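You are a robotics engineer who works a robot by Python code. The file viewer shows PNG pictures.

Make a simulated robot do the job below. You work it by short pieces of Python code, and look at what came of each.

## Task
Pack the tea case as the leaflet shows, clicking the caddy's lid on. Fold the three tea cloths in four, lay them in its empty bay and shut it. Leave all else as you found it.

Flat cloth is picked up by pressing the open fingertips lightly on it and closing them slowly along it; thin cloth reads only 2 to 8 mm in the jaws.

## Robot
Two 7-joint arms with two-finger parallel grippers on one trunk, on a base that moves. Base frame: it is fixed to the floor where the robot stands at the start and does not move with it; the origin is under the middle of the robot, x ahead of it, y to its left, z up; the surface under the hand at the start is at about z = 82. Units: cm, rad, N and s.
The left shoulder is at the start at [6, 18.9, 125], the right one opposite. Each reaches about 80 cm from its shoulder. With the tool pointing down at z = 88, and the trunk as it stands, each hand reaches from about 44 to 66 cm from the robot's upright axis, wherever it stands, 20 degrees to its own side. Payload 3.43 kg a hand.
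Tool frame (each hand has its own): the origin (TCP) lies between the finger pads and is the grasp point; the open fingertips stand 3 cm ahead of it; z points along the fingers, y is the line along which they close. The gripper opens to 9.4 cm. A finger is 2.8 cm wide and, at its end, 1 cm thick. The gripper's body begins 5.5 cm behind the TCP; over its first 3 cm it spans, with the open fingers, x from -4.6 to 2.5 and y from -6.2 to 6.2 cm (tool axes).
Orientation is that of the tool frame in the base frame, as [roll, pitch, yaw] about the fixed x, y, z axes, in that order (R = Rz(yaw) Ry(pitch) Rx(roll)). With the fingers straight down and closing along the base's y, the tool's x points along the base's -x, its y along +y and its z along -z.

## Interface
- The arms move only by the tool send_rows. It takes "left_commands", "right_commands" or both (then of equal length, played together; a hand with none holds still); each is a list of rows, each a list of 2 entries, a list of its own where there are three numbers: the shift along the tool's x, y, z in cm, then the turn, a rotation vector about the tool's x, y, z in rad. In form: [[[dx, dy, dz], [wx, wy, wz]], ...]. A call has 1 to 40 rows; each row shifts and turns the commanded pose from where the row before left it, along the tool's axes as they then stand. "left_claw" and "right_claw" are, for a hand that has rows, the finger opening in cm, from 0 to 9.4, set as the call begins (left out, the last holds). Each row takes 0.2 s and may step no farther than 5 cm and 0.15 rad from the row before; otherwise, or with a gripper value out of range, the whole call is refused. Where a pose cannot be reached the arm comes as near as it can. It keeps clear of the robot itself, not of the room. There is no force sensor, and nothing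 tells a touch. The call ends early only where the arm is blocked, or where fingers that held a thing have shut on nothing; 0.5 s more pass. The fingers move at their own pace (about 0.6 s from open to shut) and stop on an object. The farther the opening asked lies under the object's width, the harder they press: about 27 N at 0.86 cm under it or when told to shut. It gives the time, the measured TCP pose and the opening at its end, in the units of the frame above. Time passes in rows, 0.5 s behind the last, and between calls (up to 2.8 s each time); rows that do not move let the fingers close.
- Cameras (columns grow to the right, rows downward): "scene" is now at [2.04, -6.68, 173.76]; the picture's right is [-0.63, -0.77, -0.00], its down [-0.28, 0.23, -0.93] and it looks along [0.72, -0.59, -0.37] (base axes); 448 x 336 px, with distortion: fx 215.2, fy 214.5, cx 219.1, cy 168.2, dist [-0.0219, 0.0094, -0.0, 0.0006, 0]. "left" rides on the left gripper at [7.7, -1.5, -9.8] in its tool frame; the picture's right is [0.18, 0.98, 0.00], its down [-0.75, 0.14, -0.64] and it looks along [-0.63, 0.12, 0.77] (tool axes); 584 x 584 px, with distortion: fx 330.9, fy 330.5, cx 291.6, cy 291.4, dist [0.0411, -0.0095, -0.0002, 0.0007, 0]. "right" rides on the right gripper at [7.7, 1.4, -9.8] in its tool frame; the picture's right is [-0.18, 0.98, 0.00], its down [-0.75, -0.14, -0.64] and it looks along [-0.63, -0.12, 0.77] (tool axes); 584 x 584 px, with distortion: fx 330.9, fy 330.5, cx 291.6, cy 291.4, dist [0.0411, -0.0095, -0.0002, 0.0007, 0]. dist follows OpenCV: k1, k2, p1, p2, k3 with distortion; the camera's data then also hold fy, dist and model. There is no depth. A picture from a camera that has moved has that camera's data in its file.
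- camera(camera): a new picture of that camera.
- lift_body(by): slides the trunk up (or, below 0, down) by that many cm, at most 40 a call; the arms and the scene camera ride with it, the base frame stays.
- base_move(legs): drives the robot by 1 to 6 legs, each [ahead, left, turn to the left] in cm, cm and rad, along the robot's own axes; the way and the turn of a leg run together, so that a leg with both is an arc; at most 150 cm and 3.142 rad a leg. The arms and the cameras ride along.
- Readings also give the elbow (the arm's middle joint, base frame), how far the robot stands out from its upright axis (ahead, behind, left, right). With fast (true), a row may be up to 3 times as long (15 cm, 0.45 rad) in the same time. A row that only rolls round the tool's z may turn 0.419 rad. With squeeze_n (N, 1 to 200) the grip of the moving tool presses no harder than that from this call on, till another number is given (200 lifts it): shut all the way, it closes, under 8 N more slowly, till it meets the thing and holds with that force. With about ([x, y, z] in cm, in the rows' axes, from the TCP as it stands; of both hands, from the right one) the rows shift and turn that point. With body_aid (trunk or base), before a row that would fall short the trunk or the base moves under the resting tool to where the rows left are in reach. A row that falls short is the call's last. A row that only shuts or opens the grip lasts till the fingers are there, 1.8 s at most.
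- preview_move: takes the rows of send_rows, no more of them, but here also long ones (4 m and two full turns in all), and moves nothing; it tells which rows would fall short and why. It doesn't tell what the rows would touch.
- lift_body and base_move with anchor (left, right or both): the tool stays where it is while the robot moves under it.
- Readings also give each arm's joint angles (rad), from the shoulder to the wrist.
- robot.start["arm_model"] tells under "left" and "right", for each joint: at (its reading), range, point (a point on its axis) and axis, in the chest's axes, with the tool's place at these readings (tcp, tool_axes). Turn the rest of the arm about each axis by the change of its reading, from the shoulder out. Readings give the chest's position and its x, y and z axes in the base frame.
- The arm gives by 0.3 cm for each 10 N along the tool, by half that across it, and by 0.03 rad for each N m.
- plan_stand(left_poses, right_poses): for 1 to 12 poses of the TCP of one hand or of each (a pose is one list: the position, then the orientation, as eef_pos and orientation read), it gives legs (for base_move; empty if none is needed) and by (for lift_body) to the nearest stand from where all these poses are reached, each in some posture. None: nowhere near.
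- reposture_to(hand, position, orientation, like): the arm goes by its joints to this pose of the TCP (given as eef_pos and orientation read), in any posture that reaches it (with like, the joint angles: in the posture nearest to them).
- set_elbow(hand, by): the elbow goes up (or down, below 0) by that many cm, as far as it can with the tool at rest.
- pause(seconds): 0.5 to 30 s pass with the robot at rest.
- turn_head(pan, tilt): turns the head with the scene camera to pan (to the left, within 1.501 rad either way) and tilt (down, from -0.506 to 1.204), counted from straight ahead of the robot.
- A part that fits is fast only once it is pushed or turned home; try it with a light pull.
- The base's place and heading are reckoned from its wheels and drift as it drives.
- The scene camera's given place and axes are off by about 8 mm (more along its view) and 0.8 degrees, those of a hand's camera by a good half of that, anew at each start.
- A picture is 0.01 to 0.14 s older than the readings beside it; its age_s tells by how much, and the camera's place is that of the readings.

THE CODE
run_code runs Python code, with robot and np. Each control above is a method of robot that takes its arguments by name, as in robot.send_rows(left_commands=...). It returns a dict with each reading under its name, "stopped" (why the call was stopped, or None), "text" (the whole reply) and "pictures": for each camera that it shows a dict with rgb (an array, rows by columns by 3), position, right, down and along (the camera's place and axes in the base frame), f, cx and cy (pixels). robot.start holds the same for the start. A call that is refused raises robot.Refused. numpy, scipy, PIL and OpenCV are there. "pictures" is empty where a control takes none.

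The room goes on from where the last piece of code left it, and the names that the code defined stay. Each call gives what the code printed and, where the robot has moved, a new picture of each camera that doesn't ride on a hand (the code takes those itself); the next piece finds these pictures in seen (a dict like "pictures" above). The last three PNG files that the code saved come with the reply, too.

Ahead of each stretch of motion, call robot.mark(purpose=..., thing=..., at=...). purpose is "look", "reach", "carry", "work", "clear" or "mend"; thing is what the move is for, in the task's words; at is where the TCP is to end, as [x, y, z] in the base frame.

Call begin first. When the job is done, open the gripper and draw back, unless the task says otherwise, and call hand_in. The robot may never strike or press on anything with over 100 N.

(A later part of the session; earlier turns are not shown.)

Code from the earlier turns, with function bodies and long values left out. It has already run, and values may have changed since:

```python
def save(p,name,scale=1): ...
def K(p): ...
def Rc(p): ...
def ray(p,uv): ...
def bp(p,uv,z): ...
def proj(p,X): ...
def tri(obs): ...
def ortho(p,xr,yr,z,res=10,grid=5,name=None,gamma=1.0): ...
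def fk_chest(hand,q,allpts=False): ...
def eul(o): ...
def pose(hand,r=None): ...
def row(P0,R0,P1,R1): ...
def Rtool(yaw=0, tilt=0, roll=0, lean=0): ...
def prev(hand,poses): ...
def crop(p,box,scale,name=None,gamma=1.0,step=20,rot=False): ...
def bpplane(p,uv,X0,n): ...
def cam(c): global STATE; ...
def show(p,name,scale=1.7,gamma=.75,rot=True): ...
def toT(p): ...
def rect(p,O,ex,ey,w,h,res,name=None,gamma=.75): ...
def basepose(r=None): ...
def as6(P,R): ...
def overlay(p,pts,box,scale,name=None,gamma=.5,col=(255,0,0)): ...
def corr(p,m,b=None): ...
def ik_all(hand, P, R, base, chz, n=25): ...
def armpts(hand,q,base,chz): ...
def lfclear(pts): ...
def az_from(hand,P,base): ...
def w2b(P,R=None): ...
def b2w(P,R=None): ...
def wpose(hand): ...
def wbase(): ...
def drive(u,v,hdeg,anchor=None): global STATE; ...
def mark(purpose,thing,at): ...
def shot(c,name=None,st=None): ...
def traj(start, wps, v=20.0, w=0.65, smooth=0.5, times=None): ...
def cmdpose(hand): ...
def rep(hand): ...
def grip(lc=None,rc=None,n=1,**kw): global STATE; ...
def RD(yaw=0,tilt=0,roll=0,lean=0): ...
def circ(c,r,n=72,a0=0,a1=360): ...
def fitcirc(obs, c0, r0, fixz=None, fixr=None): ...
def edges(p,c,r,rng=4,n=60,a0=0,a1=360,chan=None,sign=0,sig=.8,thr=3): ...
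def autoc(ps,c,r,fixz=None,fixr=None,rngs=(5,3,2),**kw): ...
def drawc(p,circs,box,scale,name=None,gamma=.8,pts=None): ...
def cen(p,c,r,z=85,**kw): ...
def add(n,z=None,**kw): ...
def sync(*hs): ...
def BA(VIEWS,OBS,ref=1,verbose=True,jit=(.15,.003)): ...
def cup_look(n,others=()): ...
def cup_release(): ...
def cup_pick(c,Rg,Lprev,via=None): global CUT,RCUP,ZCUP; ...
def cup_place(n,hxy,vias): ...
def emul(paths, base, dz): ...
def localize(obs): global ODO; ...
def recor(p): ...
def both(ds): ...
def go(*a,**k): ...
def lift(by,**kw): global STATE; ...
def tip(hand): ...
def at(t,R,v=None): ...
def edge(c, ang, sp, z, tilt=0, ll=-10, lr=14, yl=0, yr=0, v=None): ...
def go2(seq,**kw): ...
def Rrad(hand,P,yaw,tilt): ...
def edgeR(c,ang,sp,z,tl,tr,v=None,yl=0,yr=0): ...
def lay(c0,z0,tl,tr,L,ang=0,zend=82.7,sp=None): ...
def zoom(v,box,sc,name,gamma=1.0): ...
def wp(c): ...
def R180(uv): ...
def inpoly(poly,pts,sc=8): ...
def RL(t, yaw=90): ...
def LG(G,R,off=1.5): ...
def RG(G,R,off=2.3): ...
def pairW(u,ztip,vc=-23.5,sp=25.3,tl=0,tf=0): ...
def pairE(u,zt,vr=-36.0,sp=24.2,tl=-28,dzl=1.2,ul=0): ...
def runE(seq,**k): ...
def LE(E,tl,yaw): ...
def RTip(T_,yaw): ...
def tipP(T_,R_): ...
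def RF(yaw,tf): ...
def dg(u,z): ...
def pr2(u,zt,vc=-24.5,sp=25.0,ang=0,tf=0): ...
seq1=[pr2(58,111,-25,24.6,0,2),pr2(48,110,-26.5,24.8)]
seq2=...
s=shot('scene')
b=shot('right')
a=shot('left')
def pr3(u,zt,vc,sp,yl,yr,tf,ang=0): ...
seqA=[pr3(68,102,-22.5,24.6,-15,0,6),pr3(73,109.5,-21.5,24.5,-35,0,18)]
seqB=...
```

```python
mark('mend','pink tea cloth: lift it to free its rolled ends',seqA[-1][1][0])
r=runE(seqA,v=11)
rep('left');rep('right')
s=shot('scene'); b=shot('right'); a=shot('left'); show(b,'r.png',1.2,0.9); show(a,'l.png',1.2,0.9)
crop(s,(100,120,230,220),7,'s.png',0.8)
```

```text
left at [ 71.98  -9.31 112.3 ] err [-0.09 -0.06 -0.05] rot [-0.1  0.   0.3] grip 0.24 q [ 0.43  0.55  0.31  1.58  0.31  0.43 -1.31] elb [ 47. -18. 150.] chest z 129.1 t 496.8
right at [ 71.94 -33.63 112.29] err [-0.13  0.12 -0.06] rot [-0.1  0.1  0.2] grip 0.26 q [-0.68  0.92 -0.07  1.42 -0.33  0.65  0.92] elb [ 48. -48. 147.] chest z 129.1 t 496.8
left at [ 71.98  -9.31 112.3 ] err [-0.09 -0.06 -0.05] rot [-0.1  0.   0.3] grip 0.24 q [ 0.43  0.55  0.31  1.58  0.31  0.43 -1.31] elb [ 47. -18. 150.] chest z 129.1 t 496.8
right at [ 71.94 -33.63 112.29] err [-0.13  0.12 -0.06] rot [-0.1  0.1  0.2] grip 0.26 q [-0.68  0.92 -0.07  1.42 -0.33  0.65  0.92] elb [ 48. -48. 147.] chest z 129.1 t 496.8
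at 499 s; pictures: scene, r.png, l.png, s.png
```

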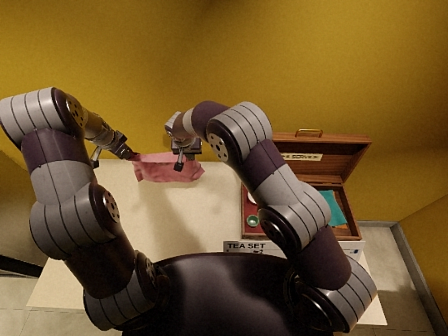

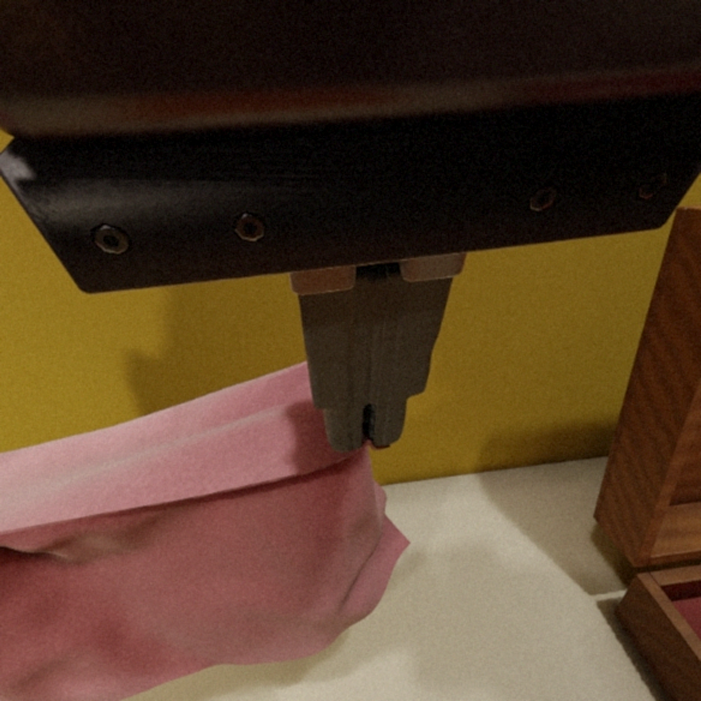

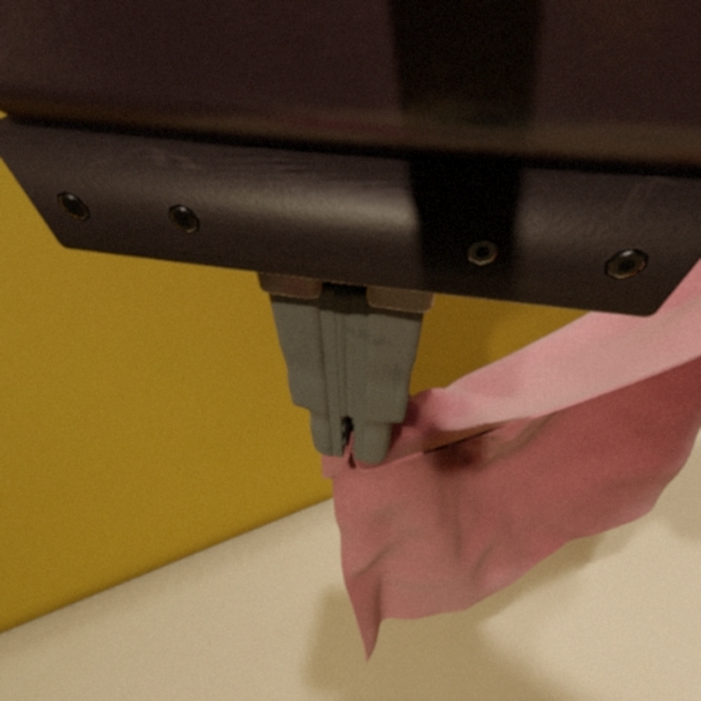

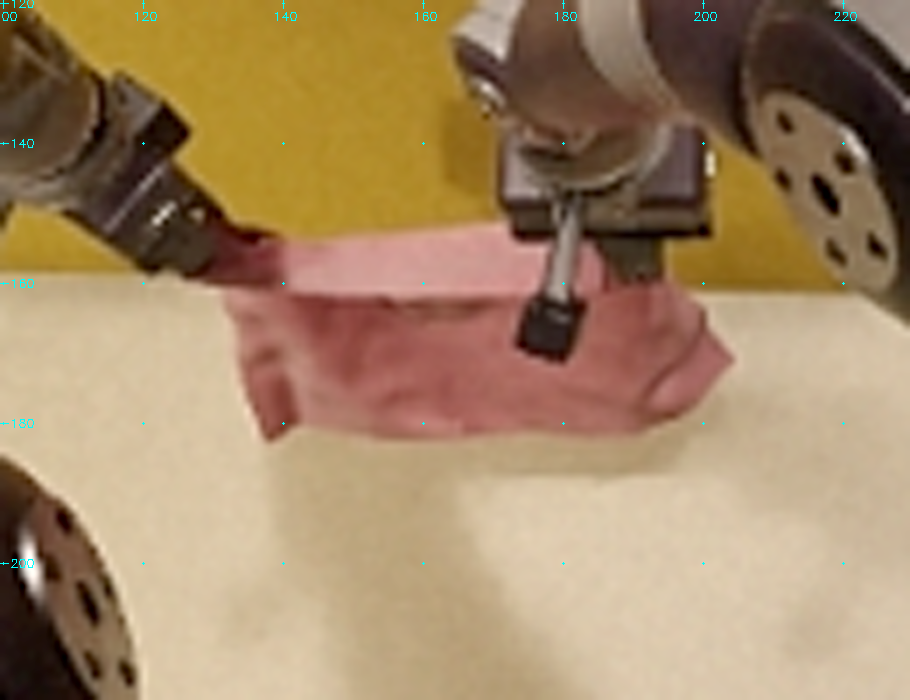

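```python
s=shot('scene'); b=shot('right'); a=shot('left')
crop(s,(120,140,215,195),10,'s.png',0.8,step=5)
zoom(a,(250,380,450,584),5,'l.png',0.8); zoom(b,(200,360,400,584),5,'r.png',0.8)
print(tri([(s,(138,182.5)),(a,R180((368/1.2,660/1.2)))]),tri([(s,(204.5,170.7)),(b,R180((409/1.2,542/1.2)))]))
```

```text
(array([73.01451103, -7.66809412, 90.2199811 ]), [0.8643853282739932, 6.798688005798106]) (array([ 78.35768743, -37.55533202,  91.31440886]), [0.3827648406976838, 2.1736585259914434])
at 499 s; pictures: s.png, l.png, r.png
```

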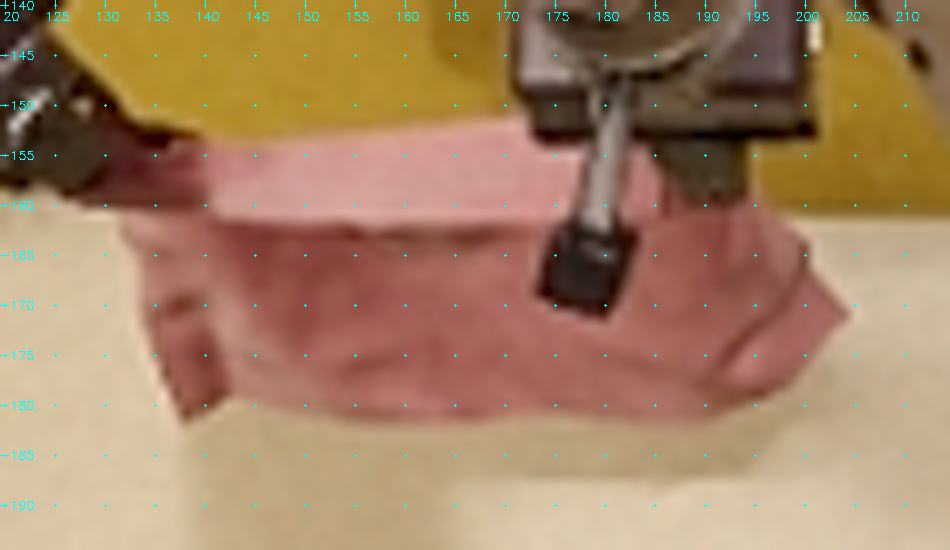

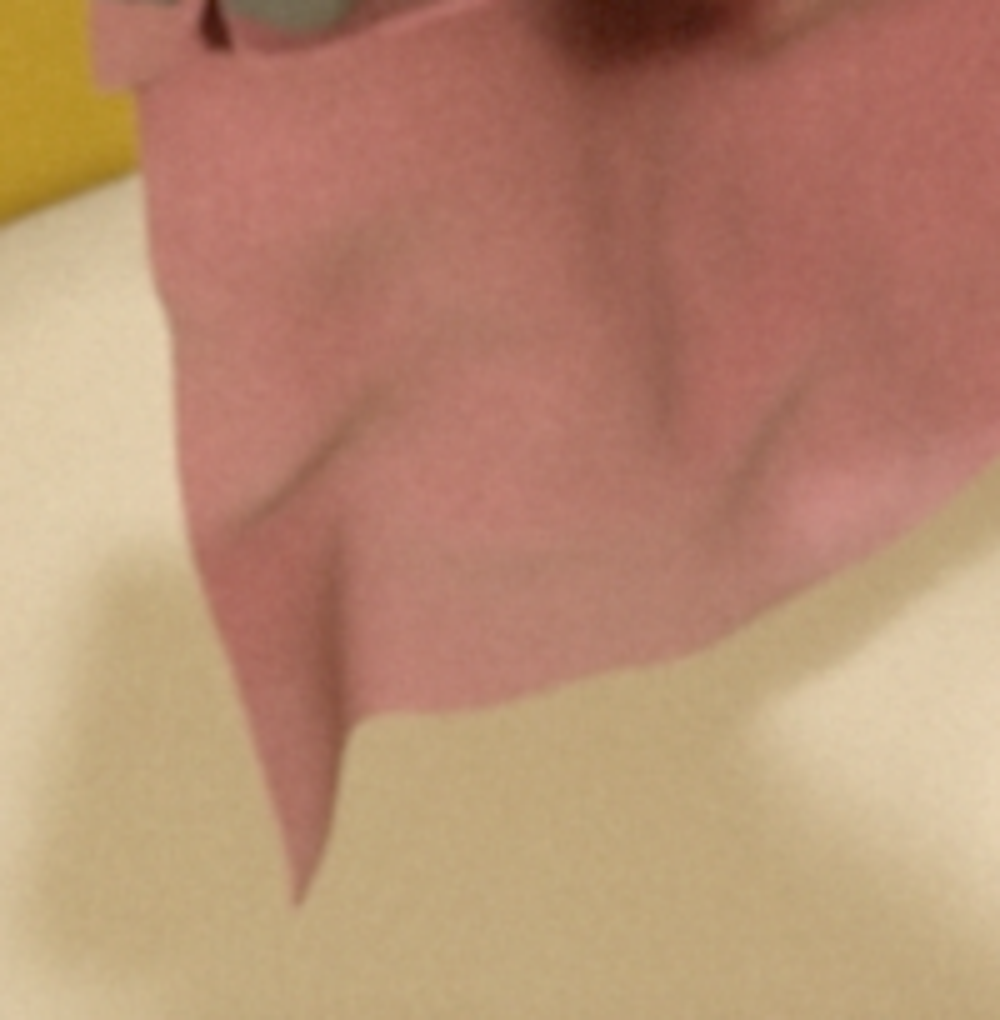

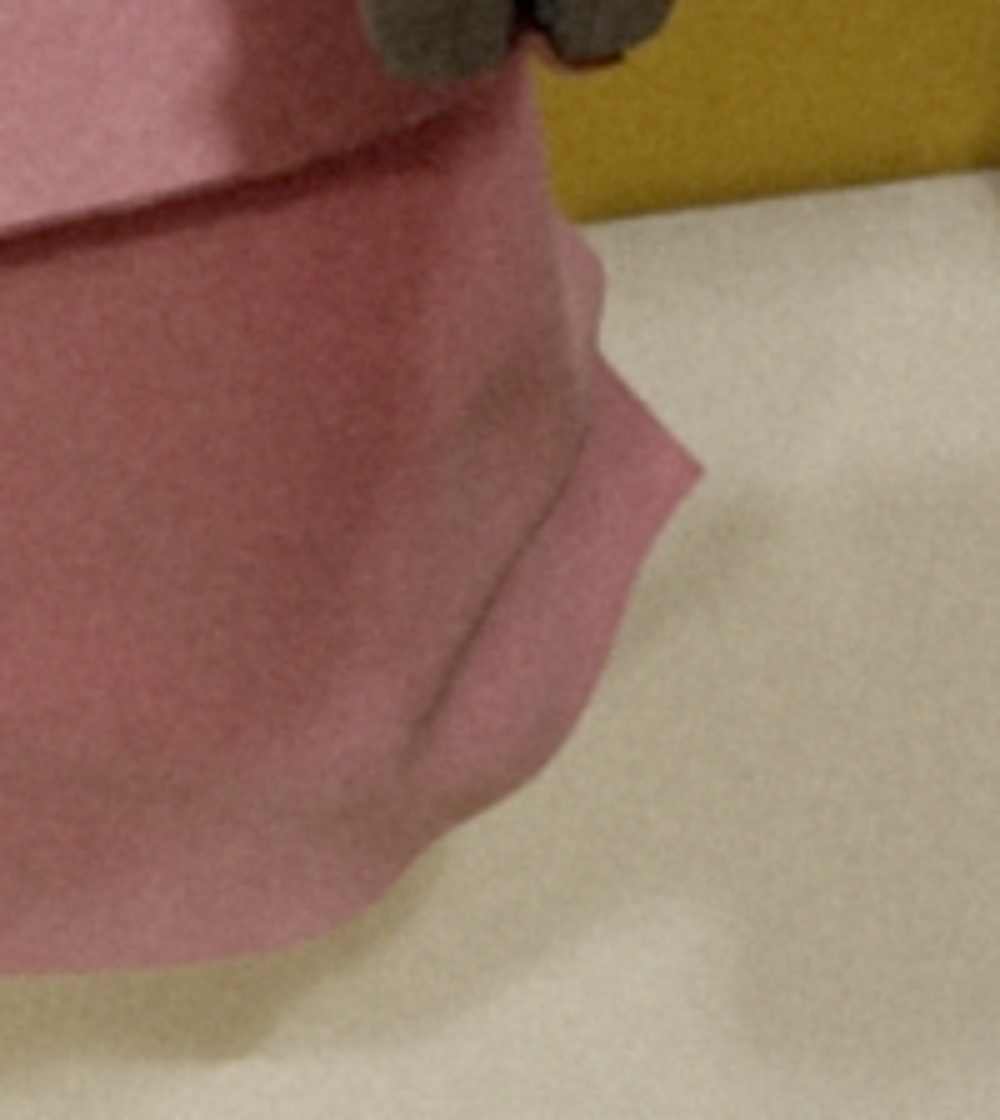

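```python
seqB=[pr3(72.5,102.5,-20.5,24.5,-35,0,17),pr3(69.5,100.5,-23,24.5,-33,0,15),pr3(65,98.3,-24,24.5,-28,0,12),pr3(58.5,93,-23.5,24.5,-18,0,7),pr3(51.5,87,-22.5,24.6,-7,0,2),pr3(46.5,83.3,-22,24.7,0,0,0)]
mark('work','pink tea cloth: lay it flat',seqB[-1][1][0])
r=runE(seqB,v=9)
rep('left');rep('right')
s=shot('scene'); b=shot('right'); a=shot('left'); show(b,'r.png',1.2,0.9); show(a,'l.png',1.2,0.9)
ortho(s,(40,78),(-48,-2),82.5,res=20,grid=2,name='s.png')
```

```text
left at [46.39 -9.78 86.28] err [-0.11 -0.13 -0.02] rot [-0.   0.2  0. ] grip 0.22 q [ 0.72  0.6   1.29  1.25  0.76 -0.   -1.48] elb [ 44. -12. 134.] chest z 129.11 t 504.7
right at [ 46.35 -34.17  86.23] err [-0.15  0.18 -0.07] rot [-0.2 -0.1  0.1] grip 0.26 q [-1.    1.24  0.16  1.68 -0.06  0.07  1.06] elb [ 43. -39. 134.] chest z 129.11 t 504.7
left at [46.39 -9.78 86.28] err [-0.11 -0.13 -0.02] rot [-0.   0.2  0. ] grip 0.22 q [ 0.72  0.6   1.29  1.25  0.76 -0.   -1.48] elb [ 44. -12. 134.] chest z 129.11 t 504.7
right at [ 46.35 -34.17  86.23] err [-0.15  0.18 -0.07] rot [-0.2 -0.1  0.1] grip 0.26 q [-1.    1.24  0.16  1.68 -0.06  0.07  1.06] elb [ 43. -39. 134.] chest z 129.11 t 504.7
at 505 s; pictures: scene, r.png, l.png, s.png
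```

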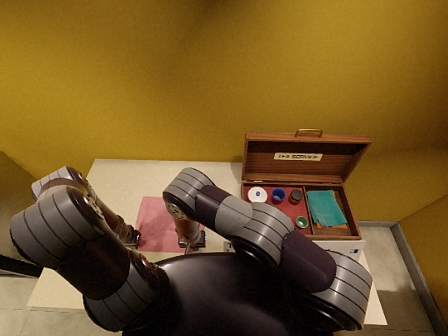

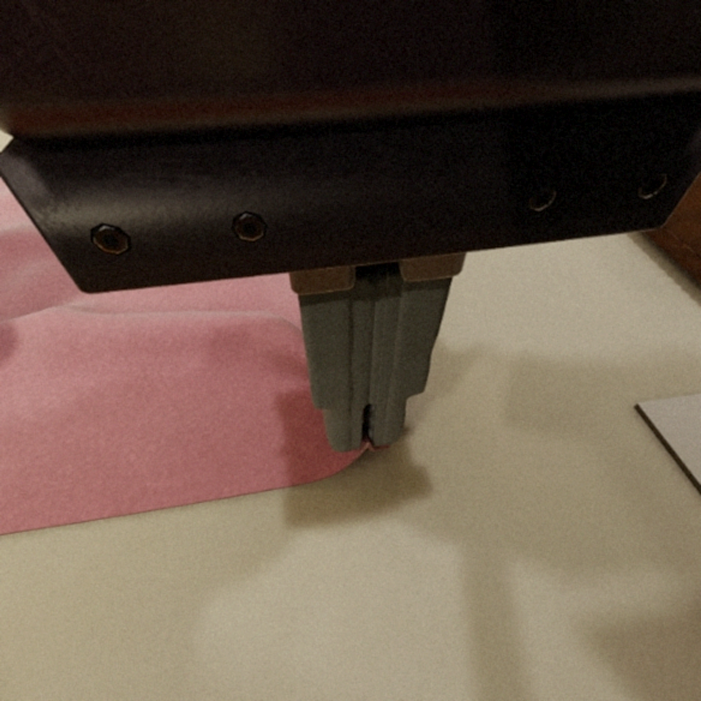

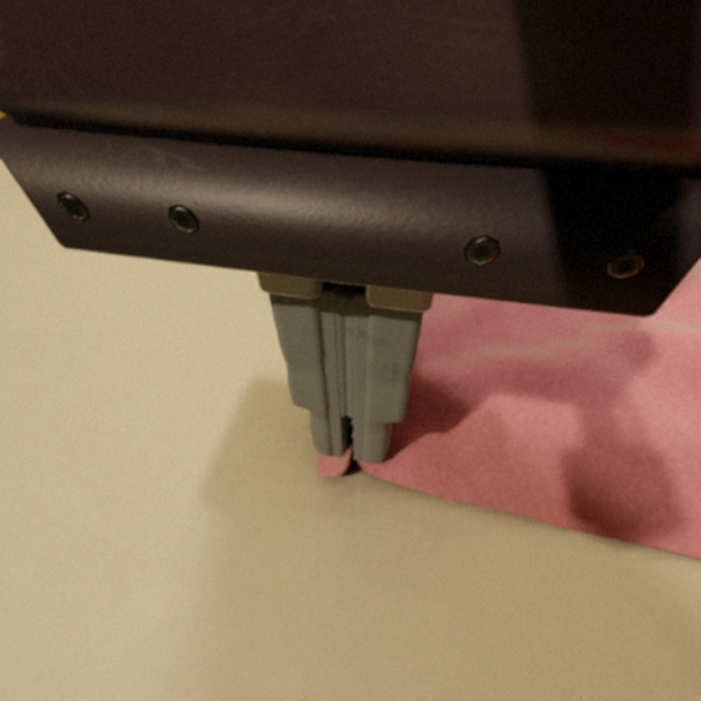

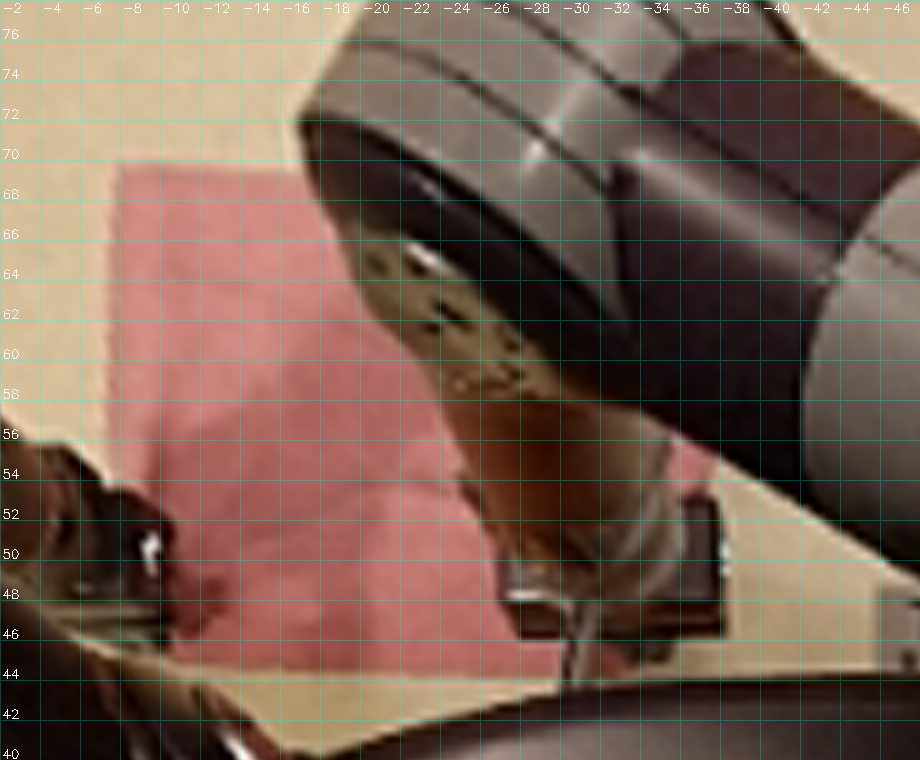

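```python
pl_=cmdpose('left')[0].copy(); pr_=cmdpose('right')[0].copy(); R0=RD(0)
def zz(p,z,dv=0): return np.array([p[0],p[1]+dv,z])
mark('clear','pink tea cloth: let go and smooth the corners',zz(pr_,85.2,-1.9))
r=go(left=[(zz(pl_,85.2),R0)],right=[(zz(pr_,85.2),R0)],v=4)
r=go(left=[(zz(pl_,85.2,2.0),R0)],right=[(zz(pr_,85.2,-1.8),R0)],lc=3.8,rc=3.4,v=4,squeeze_n=25)
Lp=[(zz(pl_,89,2.2),R0),(np.array([52,-8,95]),RD(-45)),(np.array([57,-9.5,97]),RD(-90))]
Rq=[(zz(pr_,89,-2),R0),(np.array([52,-37,95]),RD(45)),(np.array([56.5,-37,97]),RD(88))]
mark('reach','pink tea cloth: its long middle line',Rq[-1][0])
print(go(left=Lp,right=Rq,v=14,dry=True))
r=go(left=Lp,right=Rq,v=14)
rep('left');rep('right')
s=shot('scene'); b=shot('right'); a=shot('left')
ortho(s,(40,76),(-46,-2),82.5,res=20,grid=2,name='s.png')
ortho(b,(40,76),(-46,-2),82.4,res=20,grid=2,name='o.png')
ortho(a,(40,76),(-46,-2),82.4,res=20,grid=2,name='o2.png')
```

```text
left at [46.37 -9.77 85.32] err [-0.13 -0.12  0.12] rot [-0.   0.2  0. ] grip 0.22 q [ 0.72  0.63  1.31  1.2   0.75 -0.   -1.48] elb [ 44. -12. 133.] chest z 129.13 t 505.6
right at [ 46.31 -34.22  85.27] err [-0.19  0.13  0.07] rot [-0.2 -0.2  0.1] grip 0.26 q [-1.01  1.27  0.17  1.65 -0.07  0.06  1.08] elb [ 43. -39. 133.] chest z 129.13 t 505.6
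left at [46.34 -7.9  85.29] err [-0.16 -0.25  0.09] rot [-0.1  0.2  0. ] grip 3.81 q [ 0.78  0.7   1.18  1.26  0.72 -0.   -1.5 ] elb [ 44. -10. 133.] chest z 129.11 t 507.3
right at [ 46.32 -36.06  85.22] err [-0.18  0.09  0.02] rot [-0.1 -0.1  0.1] grip 3.37 q [-0.98  1.22  0.25  1.66 -0.17  0.01  1.14] elb [ 44. -39. 133.] chest z 129.11 t 507.3
PREVIEW 16 rows: every row is in reach
False
left at [56.94 -9.6  96.91] err [-0.06 -0.1  -0.09] rot [-0.1  0.1  0. ] grip 3.83 q [ 0.53  0.95  0.06  2.01 -0.    0.12 -2.1 ] elb [ 51. -13. 144.] chest z 129.12 t 510.8
right at [ 56.3  -36.86  96.88] err [-0.2   0.14 -0.12] rot [-0.3 -0.1 -0. ] grip 3.37 q [-0.76  1.01  0.06  1.75 -0.01  0.31 -0.76] elb [ 48. -45. 142.] chest z 129.12 t 510.8
left at [56.94 -9.6  96.91] err [-0.06 -0.1  -0.09] rot [-0.1  0.1  0. ] grip 3.83 q [ 0.53  0.95  0.06  2.01 -0.    0.12 -2.1 ] elb [ 51. -13. 144.] chest z 129.12 t 510.8
right at [ 56.3  -36.86  96.88] err [-0.2   0.14 -0.12] rot [-0.3 -0.1 -0. ] grip 3.37 q [-0.76  1.01  0.06  1.75 -0.01  0.31 -0.76] elb [ 48. -45. 142.] chest z 129.12 t 510.8
at 511 s; pictures: scene, s.png, o.png, o2.png
```

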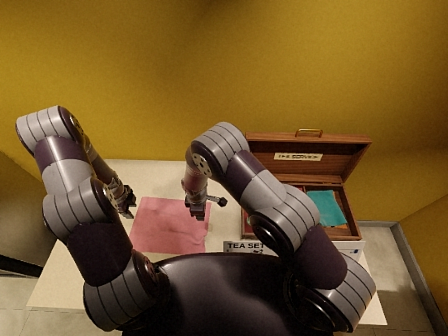

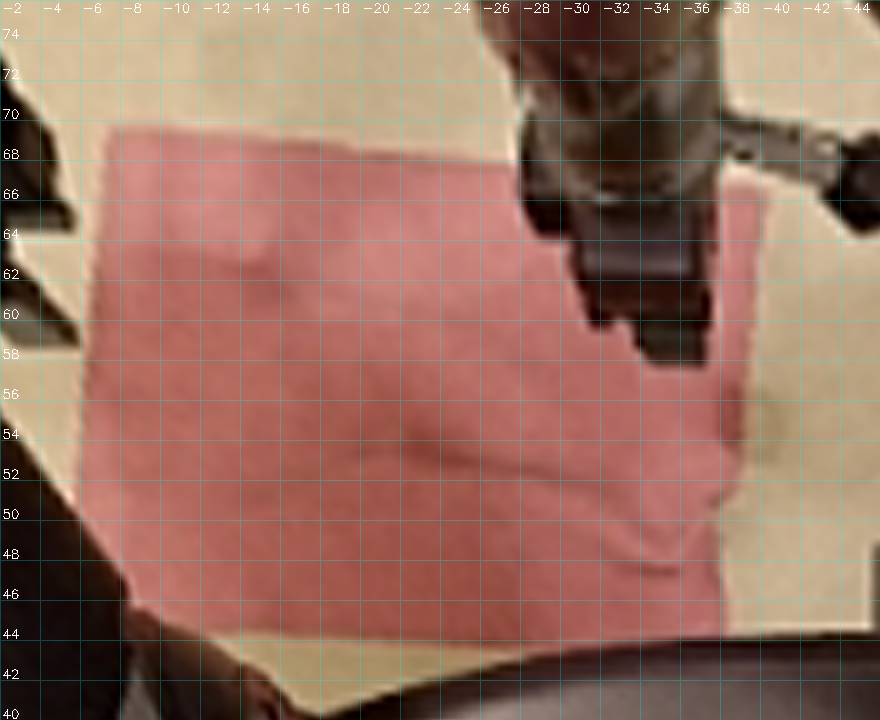

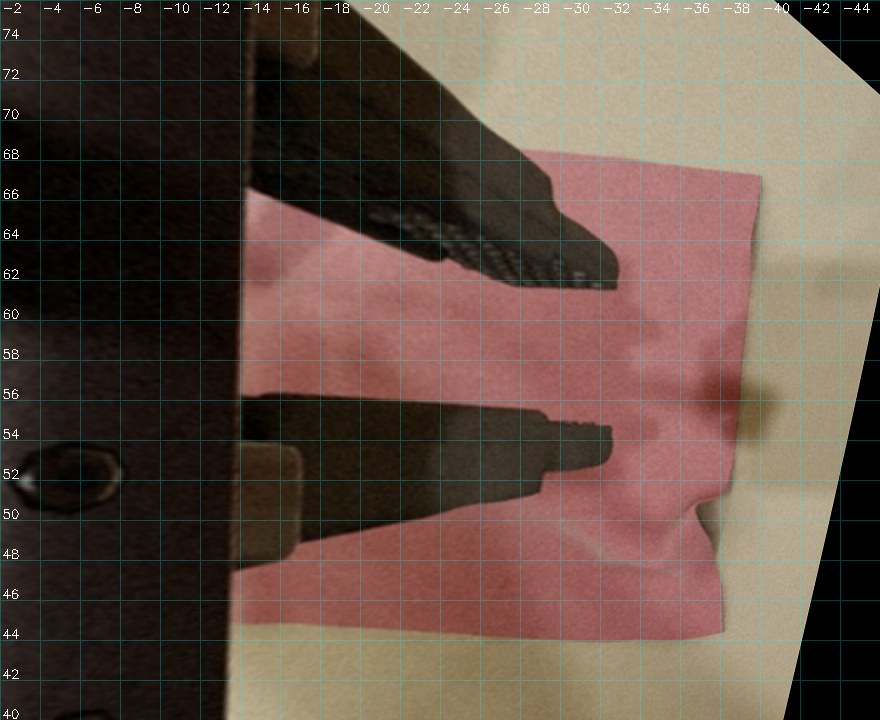

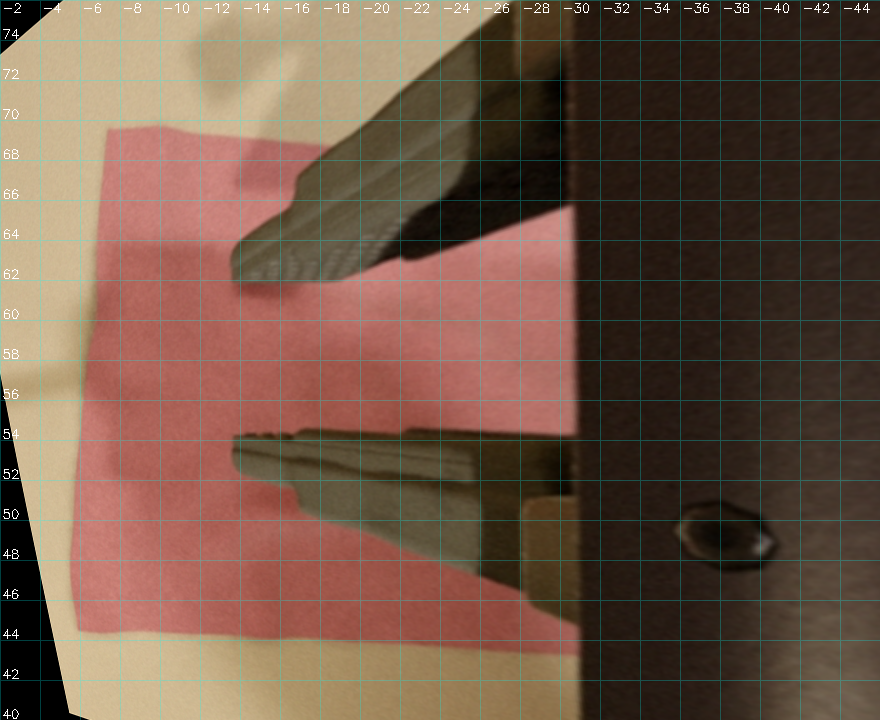

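```python
RlM=RD(-93.7); RrM=RD(86.3)
ml=np.array([56.9,-9.3,85.0]); mr=np.array([55.25,-36.3,85.0])
mark('reach','pink tea cloth: pinch its long middle line',mr)
r=go(left=[(ml+[0,0,2.5],RlM,14),(ml,RlM,4)],right=[(mr+[0,0,2.5],RrM,14),(mr,RrM,4)],lc=4.5,rc=4.5)
mark('work','pink tea cloth: first fold',mr+[6,0,13.5])
grip(lc=0,rc=0,squeeze_n=7.5)
b=shot('right'); a=shot('left'); show(b,'r.png',1.1,0.9); show(a,'l.png',1.1,0.9)
```

```text
left at [56.75 -9.38 85.29] err [-0.15 -0.08  0.29] rot [0.  0.  0.2] grip 4.51 q [ 0.54  1.28  0.12  1.74  0.04  0.   -2.22] elb [ 54. -11. 133.] chest z 129.16 t 513.0
right at [ 55.07 -36.2   85.24] err [-0.18  0.1   0.24] rot [-0.1 -0.1  0.2] grip 4.44 q [-0.79  1.33  0.12  1.5  -0.01  0.2  -0.7 ] elb [ 49. -43. 132.] chest z 129.16 t 513.0
left at [56.72 -9.43 85.31] err [-0.18 -0.13  0.31] rot [ 0.1 -0.1  0.3] grip 1.08 q [ 0.53  1.27  0.13  1.73  0.05 -0.   -2.22] elb [ 54. -11. 133.] chest z 129.13 t 516.1
right at [ 55.05 -36.14  85.23] err [-0.2   0.16  0.23] rot [-0.1 -0.3  0.1] grip 0.24 q [-0.8   1.33  0.12  1.5  -0.02  0.2  -0.69] elb [ 49. -42. 132.] chest z 129.13 t 516.1
at 516 s; pictures: scene, r.png, l.png
```

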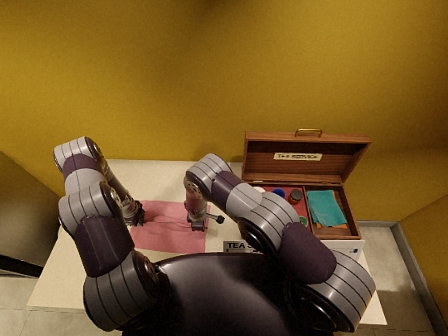

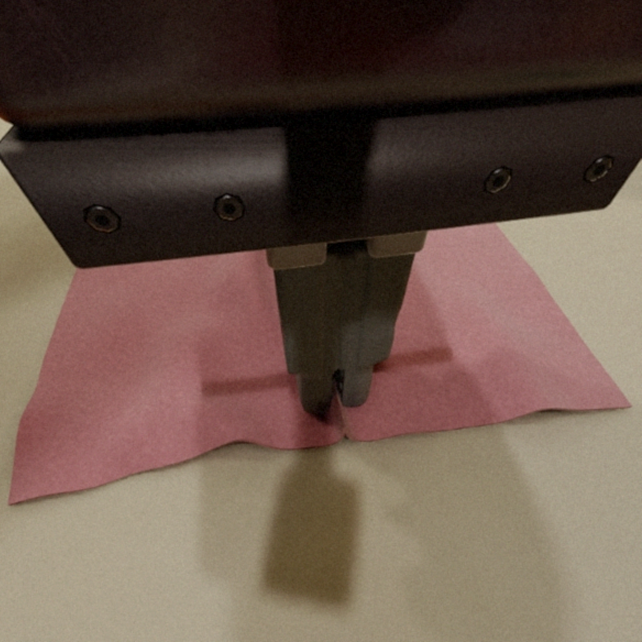

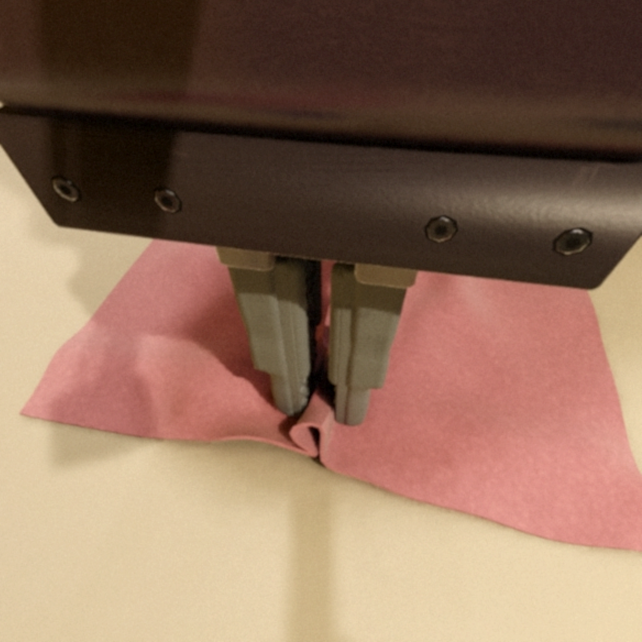

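```python
fw=np.array([np.cos(np.radians(-3.7)),np.sin(np.radians(-3.7)),0])
def mp(c,l,z): return np.array([*(c+fw*l)[:2],z])
up=[(1,90),(6,98.6)]; dn=[(3,96),(-5,88.2),(-8.2,86.1)]
Lp=[(mp(ml,l,z),RlM) for l,z in up+dn]; Rq=[(mp(mr,l,z),RrM) for l,z in up+dn]
print(go(left=Lp,right=Rq,v=9,dry=True))
r=go(left=Lp[:2],right=Rq[:2],v=9,lc=0,rc=0,squeeze_n=200,pre=1)
b=shot('right'); a=shot('left'); show(b,'r0.png',1.0,0.9); show(a,'l0.png',1.0,0.9)
```

```text
PREVIEW 22 rows: every row is in reach
False
left at [62.74 -9.79 98.55] err [-0.15 -0.1  -0.05] rot [ 0.1 -0.1 -0.2] grip 0.29 q [ 0.45  0.96  0.05  1.82 -0.    0.31 -2.09] elb [ 52. -15. 144.] chest z 129.11 t 519.0
right at [ 61.03 -36.55  98.54] err [-0.2   0.14 -0.06] rot [-0.2 -0.1  0.1] grip 0.24 q [-0.7   1.03  0.04  1.61 -0.01  0.46 -0.8 ] elb [ 49. -46. 142.] chest z 129.11 t 519.0
at 520 s; pictures: scene, r0.png, l0.png
```

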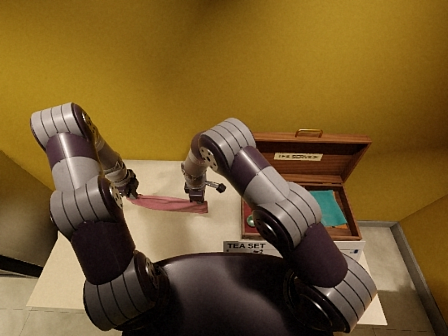

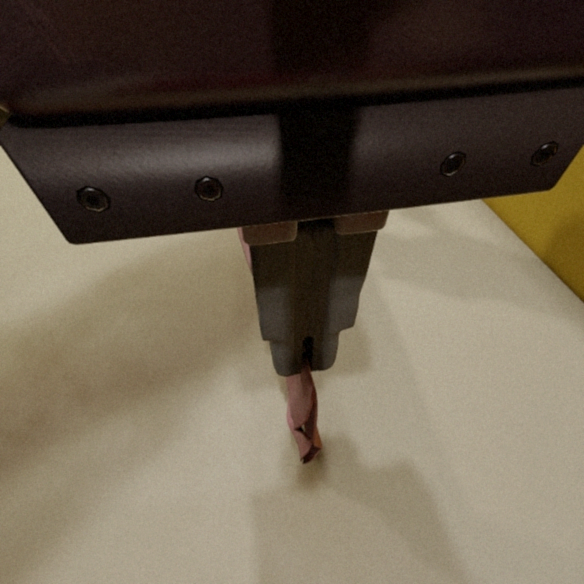

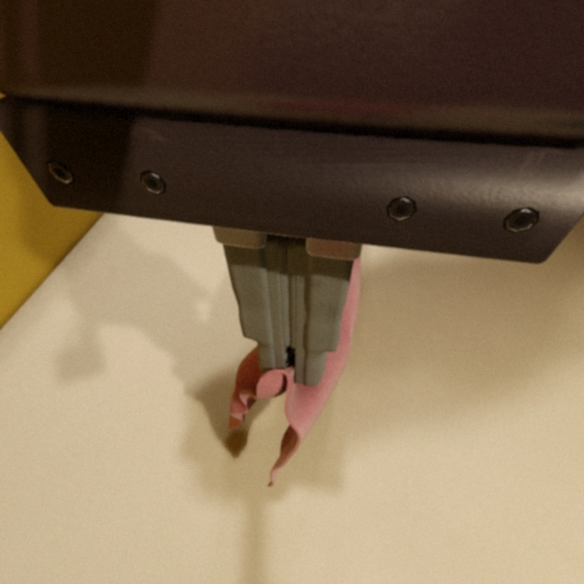

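```python
sv=np.array([0.02,0.3,0])
Lq=[(p+sv,R_) for p,R_ in Lp[2:]]; Rq2=[(p-sv*0.5,R_) for p,R_ in Rq[2:]]
mark('work','pink tea cloth: lay the doubled cloth down (first fold)',Rq2[-1][0])
r=go(left=Lq,right=Rq2,v=8)
b=shot('right'); a=shot('left'); show(b,'r.png',1.1,0.9); show(a,'l.png',1.1,0.9)
s=shot('scene'); ortho(s,(40,76),(-46,-2),82.5,res=20,grid=2,name='s.png')
```

```text
left at [48.68 -8.59 86.06] err [-0.06 -0.11 -0.04] rot [-0.2 -0.1 -0.2] grip 0.31 q [ 0.7   1.16  0.29  1.89 -0.01 -0.2  -2.33] elb [ 50.  -7. 134.] chest z 129.1 t 523.7
right at [ 46.96 -35.78  86.06] err [-0.1   0.14 -0.04] rot [-0.  -0.1  0.1] grip 0.24 q [-0.97  1.19  0.26  1.66 -0.06  0.04 -0.47] elb [ 44. -40. 134.] chest z 129.1 t 523.7
at 524 s; pictures: scene, r.png, l.png, s.png
```

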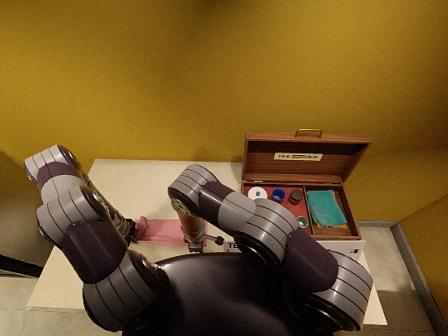

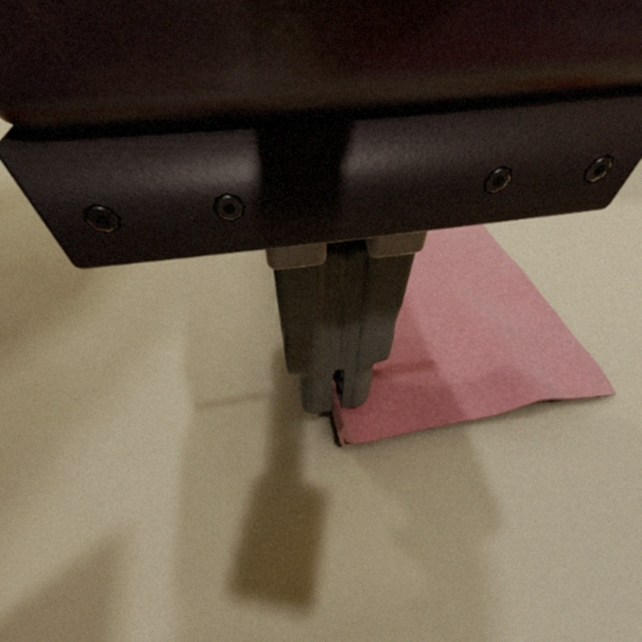

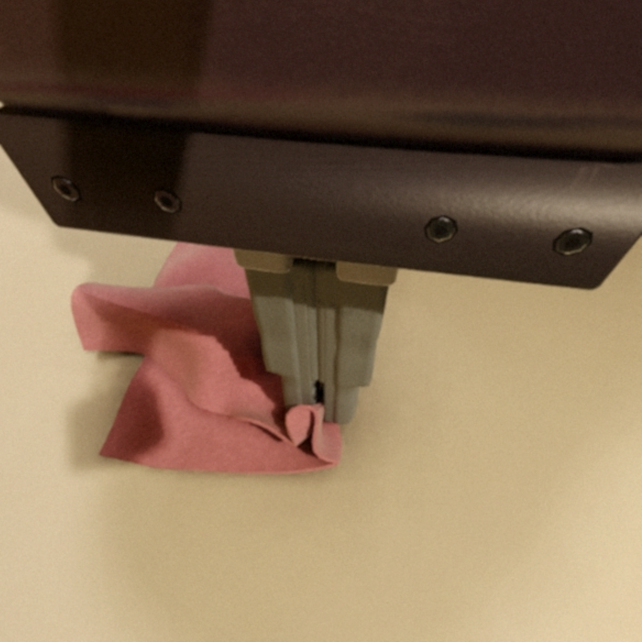

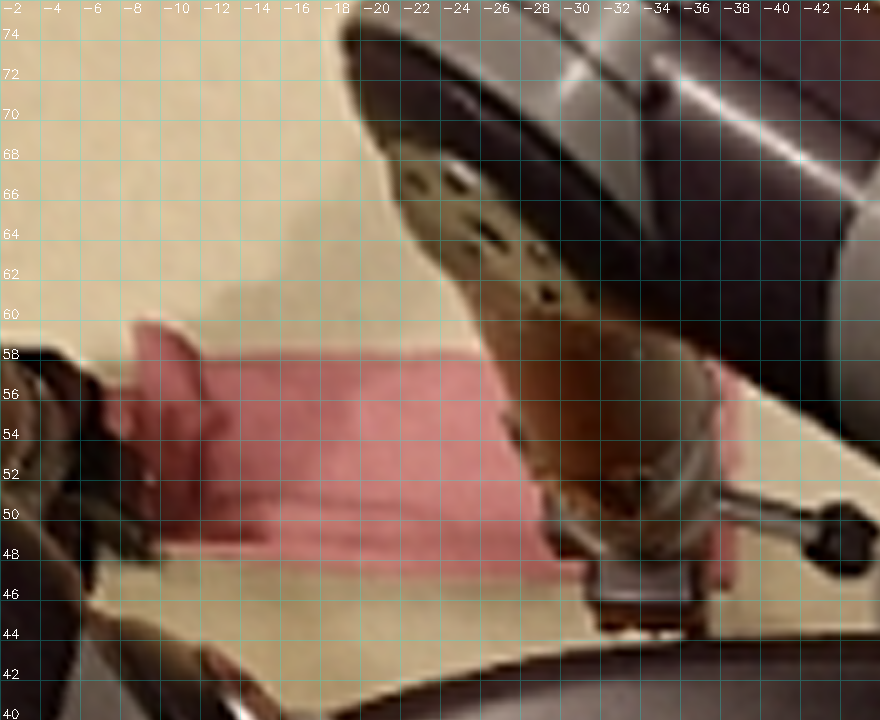

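```python
pl_=cmdpose('left')[0].copy(); pr_=cmdpose('right')[0].copy()
mark('clear','pink tea cloth: let go of the crease',pr_-fw*1.6+[0,0,6])
grip(3.0,3.0,squeeze_n=25)
Lp=[(pl_-fw*2+[0,0,0.3],RlM),(pl_-fw*2.3+[0,0,6],RlM),(np.array([52,-4,96]),RlM)]
Rq=[(pr_-fw*1.5+[0,0,0.3],RrM),(pr_-fw*1.5+[0,0,6],RrM),(np.array([52,-27,98]),RD(30))]
print(go(left=Lp,right=Rq,v=10,dry=True))
r=go(left=Lp[:2],right=Rq[:2],v=9)
mark('reach','pink tea cloth: centre of the strip',[53,-22,98])
r=go(left=[(np.array([50,-4,95]),RlM),(np.array([53,-2,97]),RlM)],right=[(np.array([50,-31,96]),RD(45)),(np.array([53,-23,98]),RD(-3))],v=14)
b=shot('right'); a=shot('left'); show(a,'l.png',1.2,0.9)
ortho(a,(42,66),(-26,0),82.5,res=30,grid=2,name='o2.png')
ortho(b,(40,66),(-44,-2),82.5,res=22,grid=2,name='o.png')
```

```text
left at [48.67 -8.48 86.05] err [-0.07 -0.01 -0.05] rot [-0.2 -0.1 -0.2] grip 2.99 q [ 0.71  1.16  0.29  1.88 -0.02 -0.2  -2.33] elb [ 50.  -7. 134.] chest z 129.1 t 524.3
right at [ 46.92 -35.81  85.97] err [-0.14  0.11 -0.13] rot [-0.1 -0.1  0.1] grip 3.06 q [-0.97  1.19  0.26  1.66 -0.06  0.04 -0.48] elb [ 44. -40. 133.] chest z 129.1 t 524.3
PREVIEW 14 rows: every row is in reach
False
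left at [46.36 -8.41 92.06] err [-0.08 -0.09 -0.04] rot [-0.2 -0.1 -0.2] grip 2.99 q [ 0.76  0.95  0.31  2.08 -0.02 -0.2  -2.39] elb [ 48.  -7. 140.] chest z 129.1 t 526.0
right at [ 45.44 -35.72  92.05] err [-0.12  0.11 -0.05] rot [-0.  -0.1  0.1] grip 3.06 q [-1.    0.99  0.27  1.82 -0.03  0.06 -0.47] elb [ 43. -40. 139.] chest z 129.1 t 526.0
left at [52.92 -1.99 96.95] err [-0.08  0.01 -0.05] rot [-0.2  0.  -0.2] grip 2.99 q [ 0.77  0.93  0.12  1.92  0.01  0.18 -2.42] elb [ 47.  -8. 144.] chest z 129.1 t 529.4
right at [ 52.85 -22.93  97.92] err [-0.15  0.07 -0.08] rot [-0.3  0.2 -0. ] grip 3.06 q [-1.01  1.16  0.03  1.32  0.    0.64  1.07] elb [ 43. -39. 138.] chest z 129.1 t 529.4
at 529 s; pictures: scene, l.png, o2.png, o.png
```

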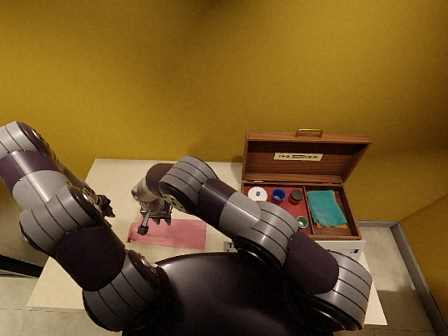

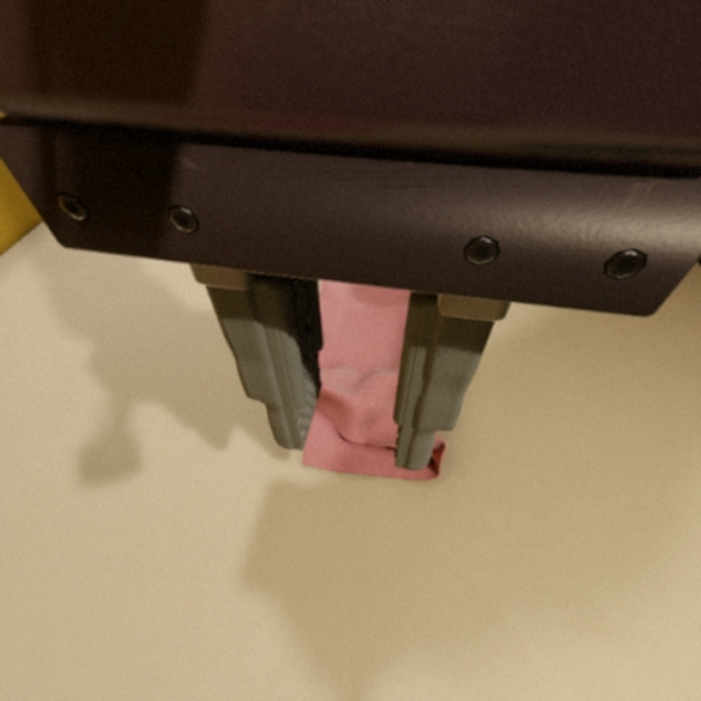

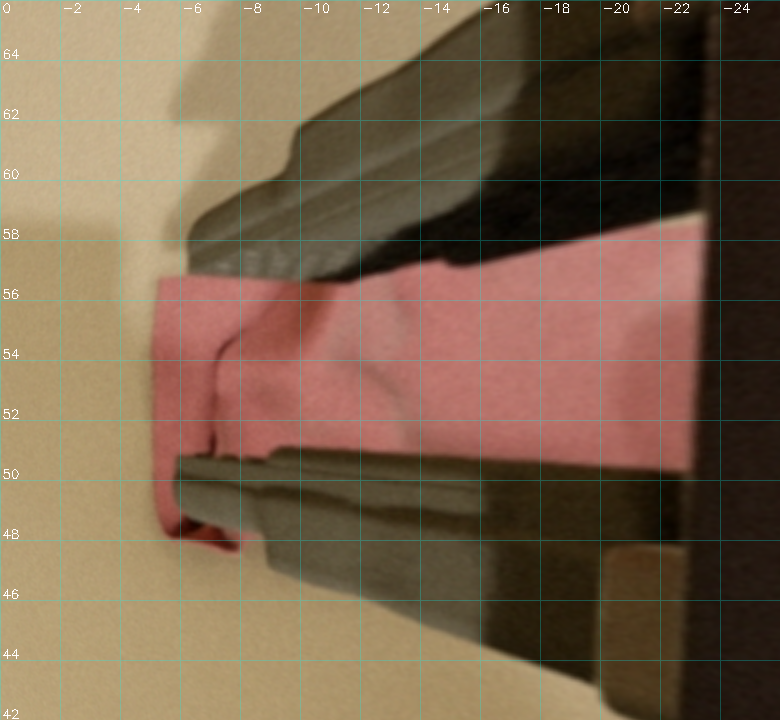

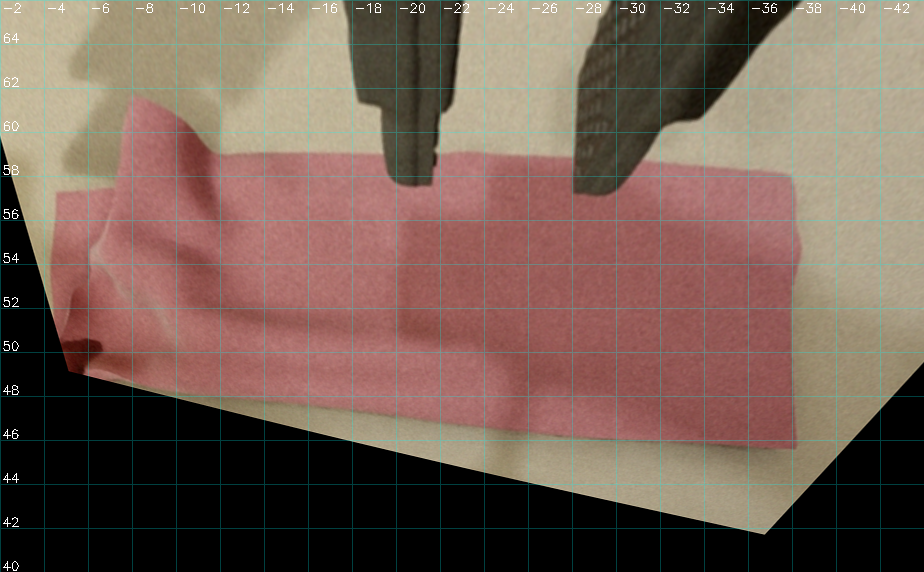

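```python
zoom(b,(0,370,180,584),5,'r.png',0.9)
zoom(a,(220,230,400,420),6,'l.png',0.9)
s=shot('scene'); crop(s,(120,205,175,255),16,'s.png',0.9,step=5)
```

```text
at 529 s; pictures: r.png, l.png, s.png
```

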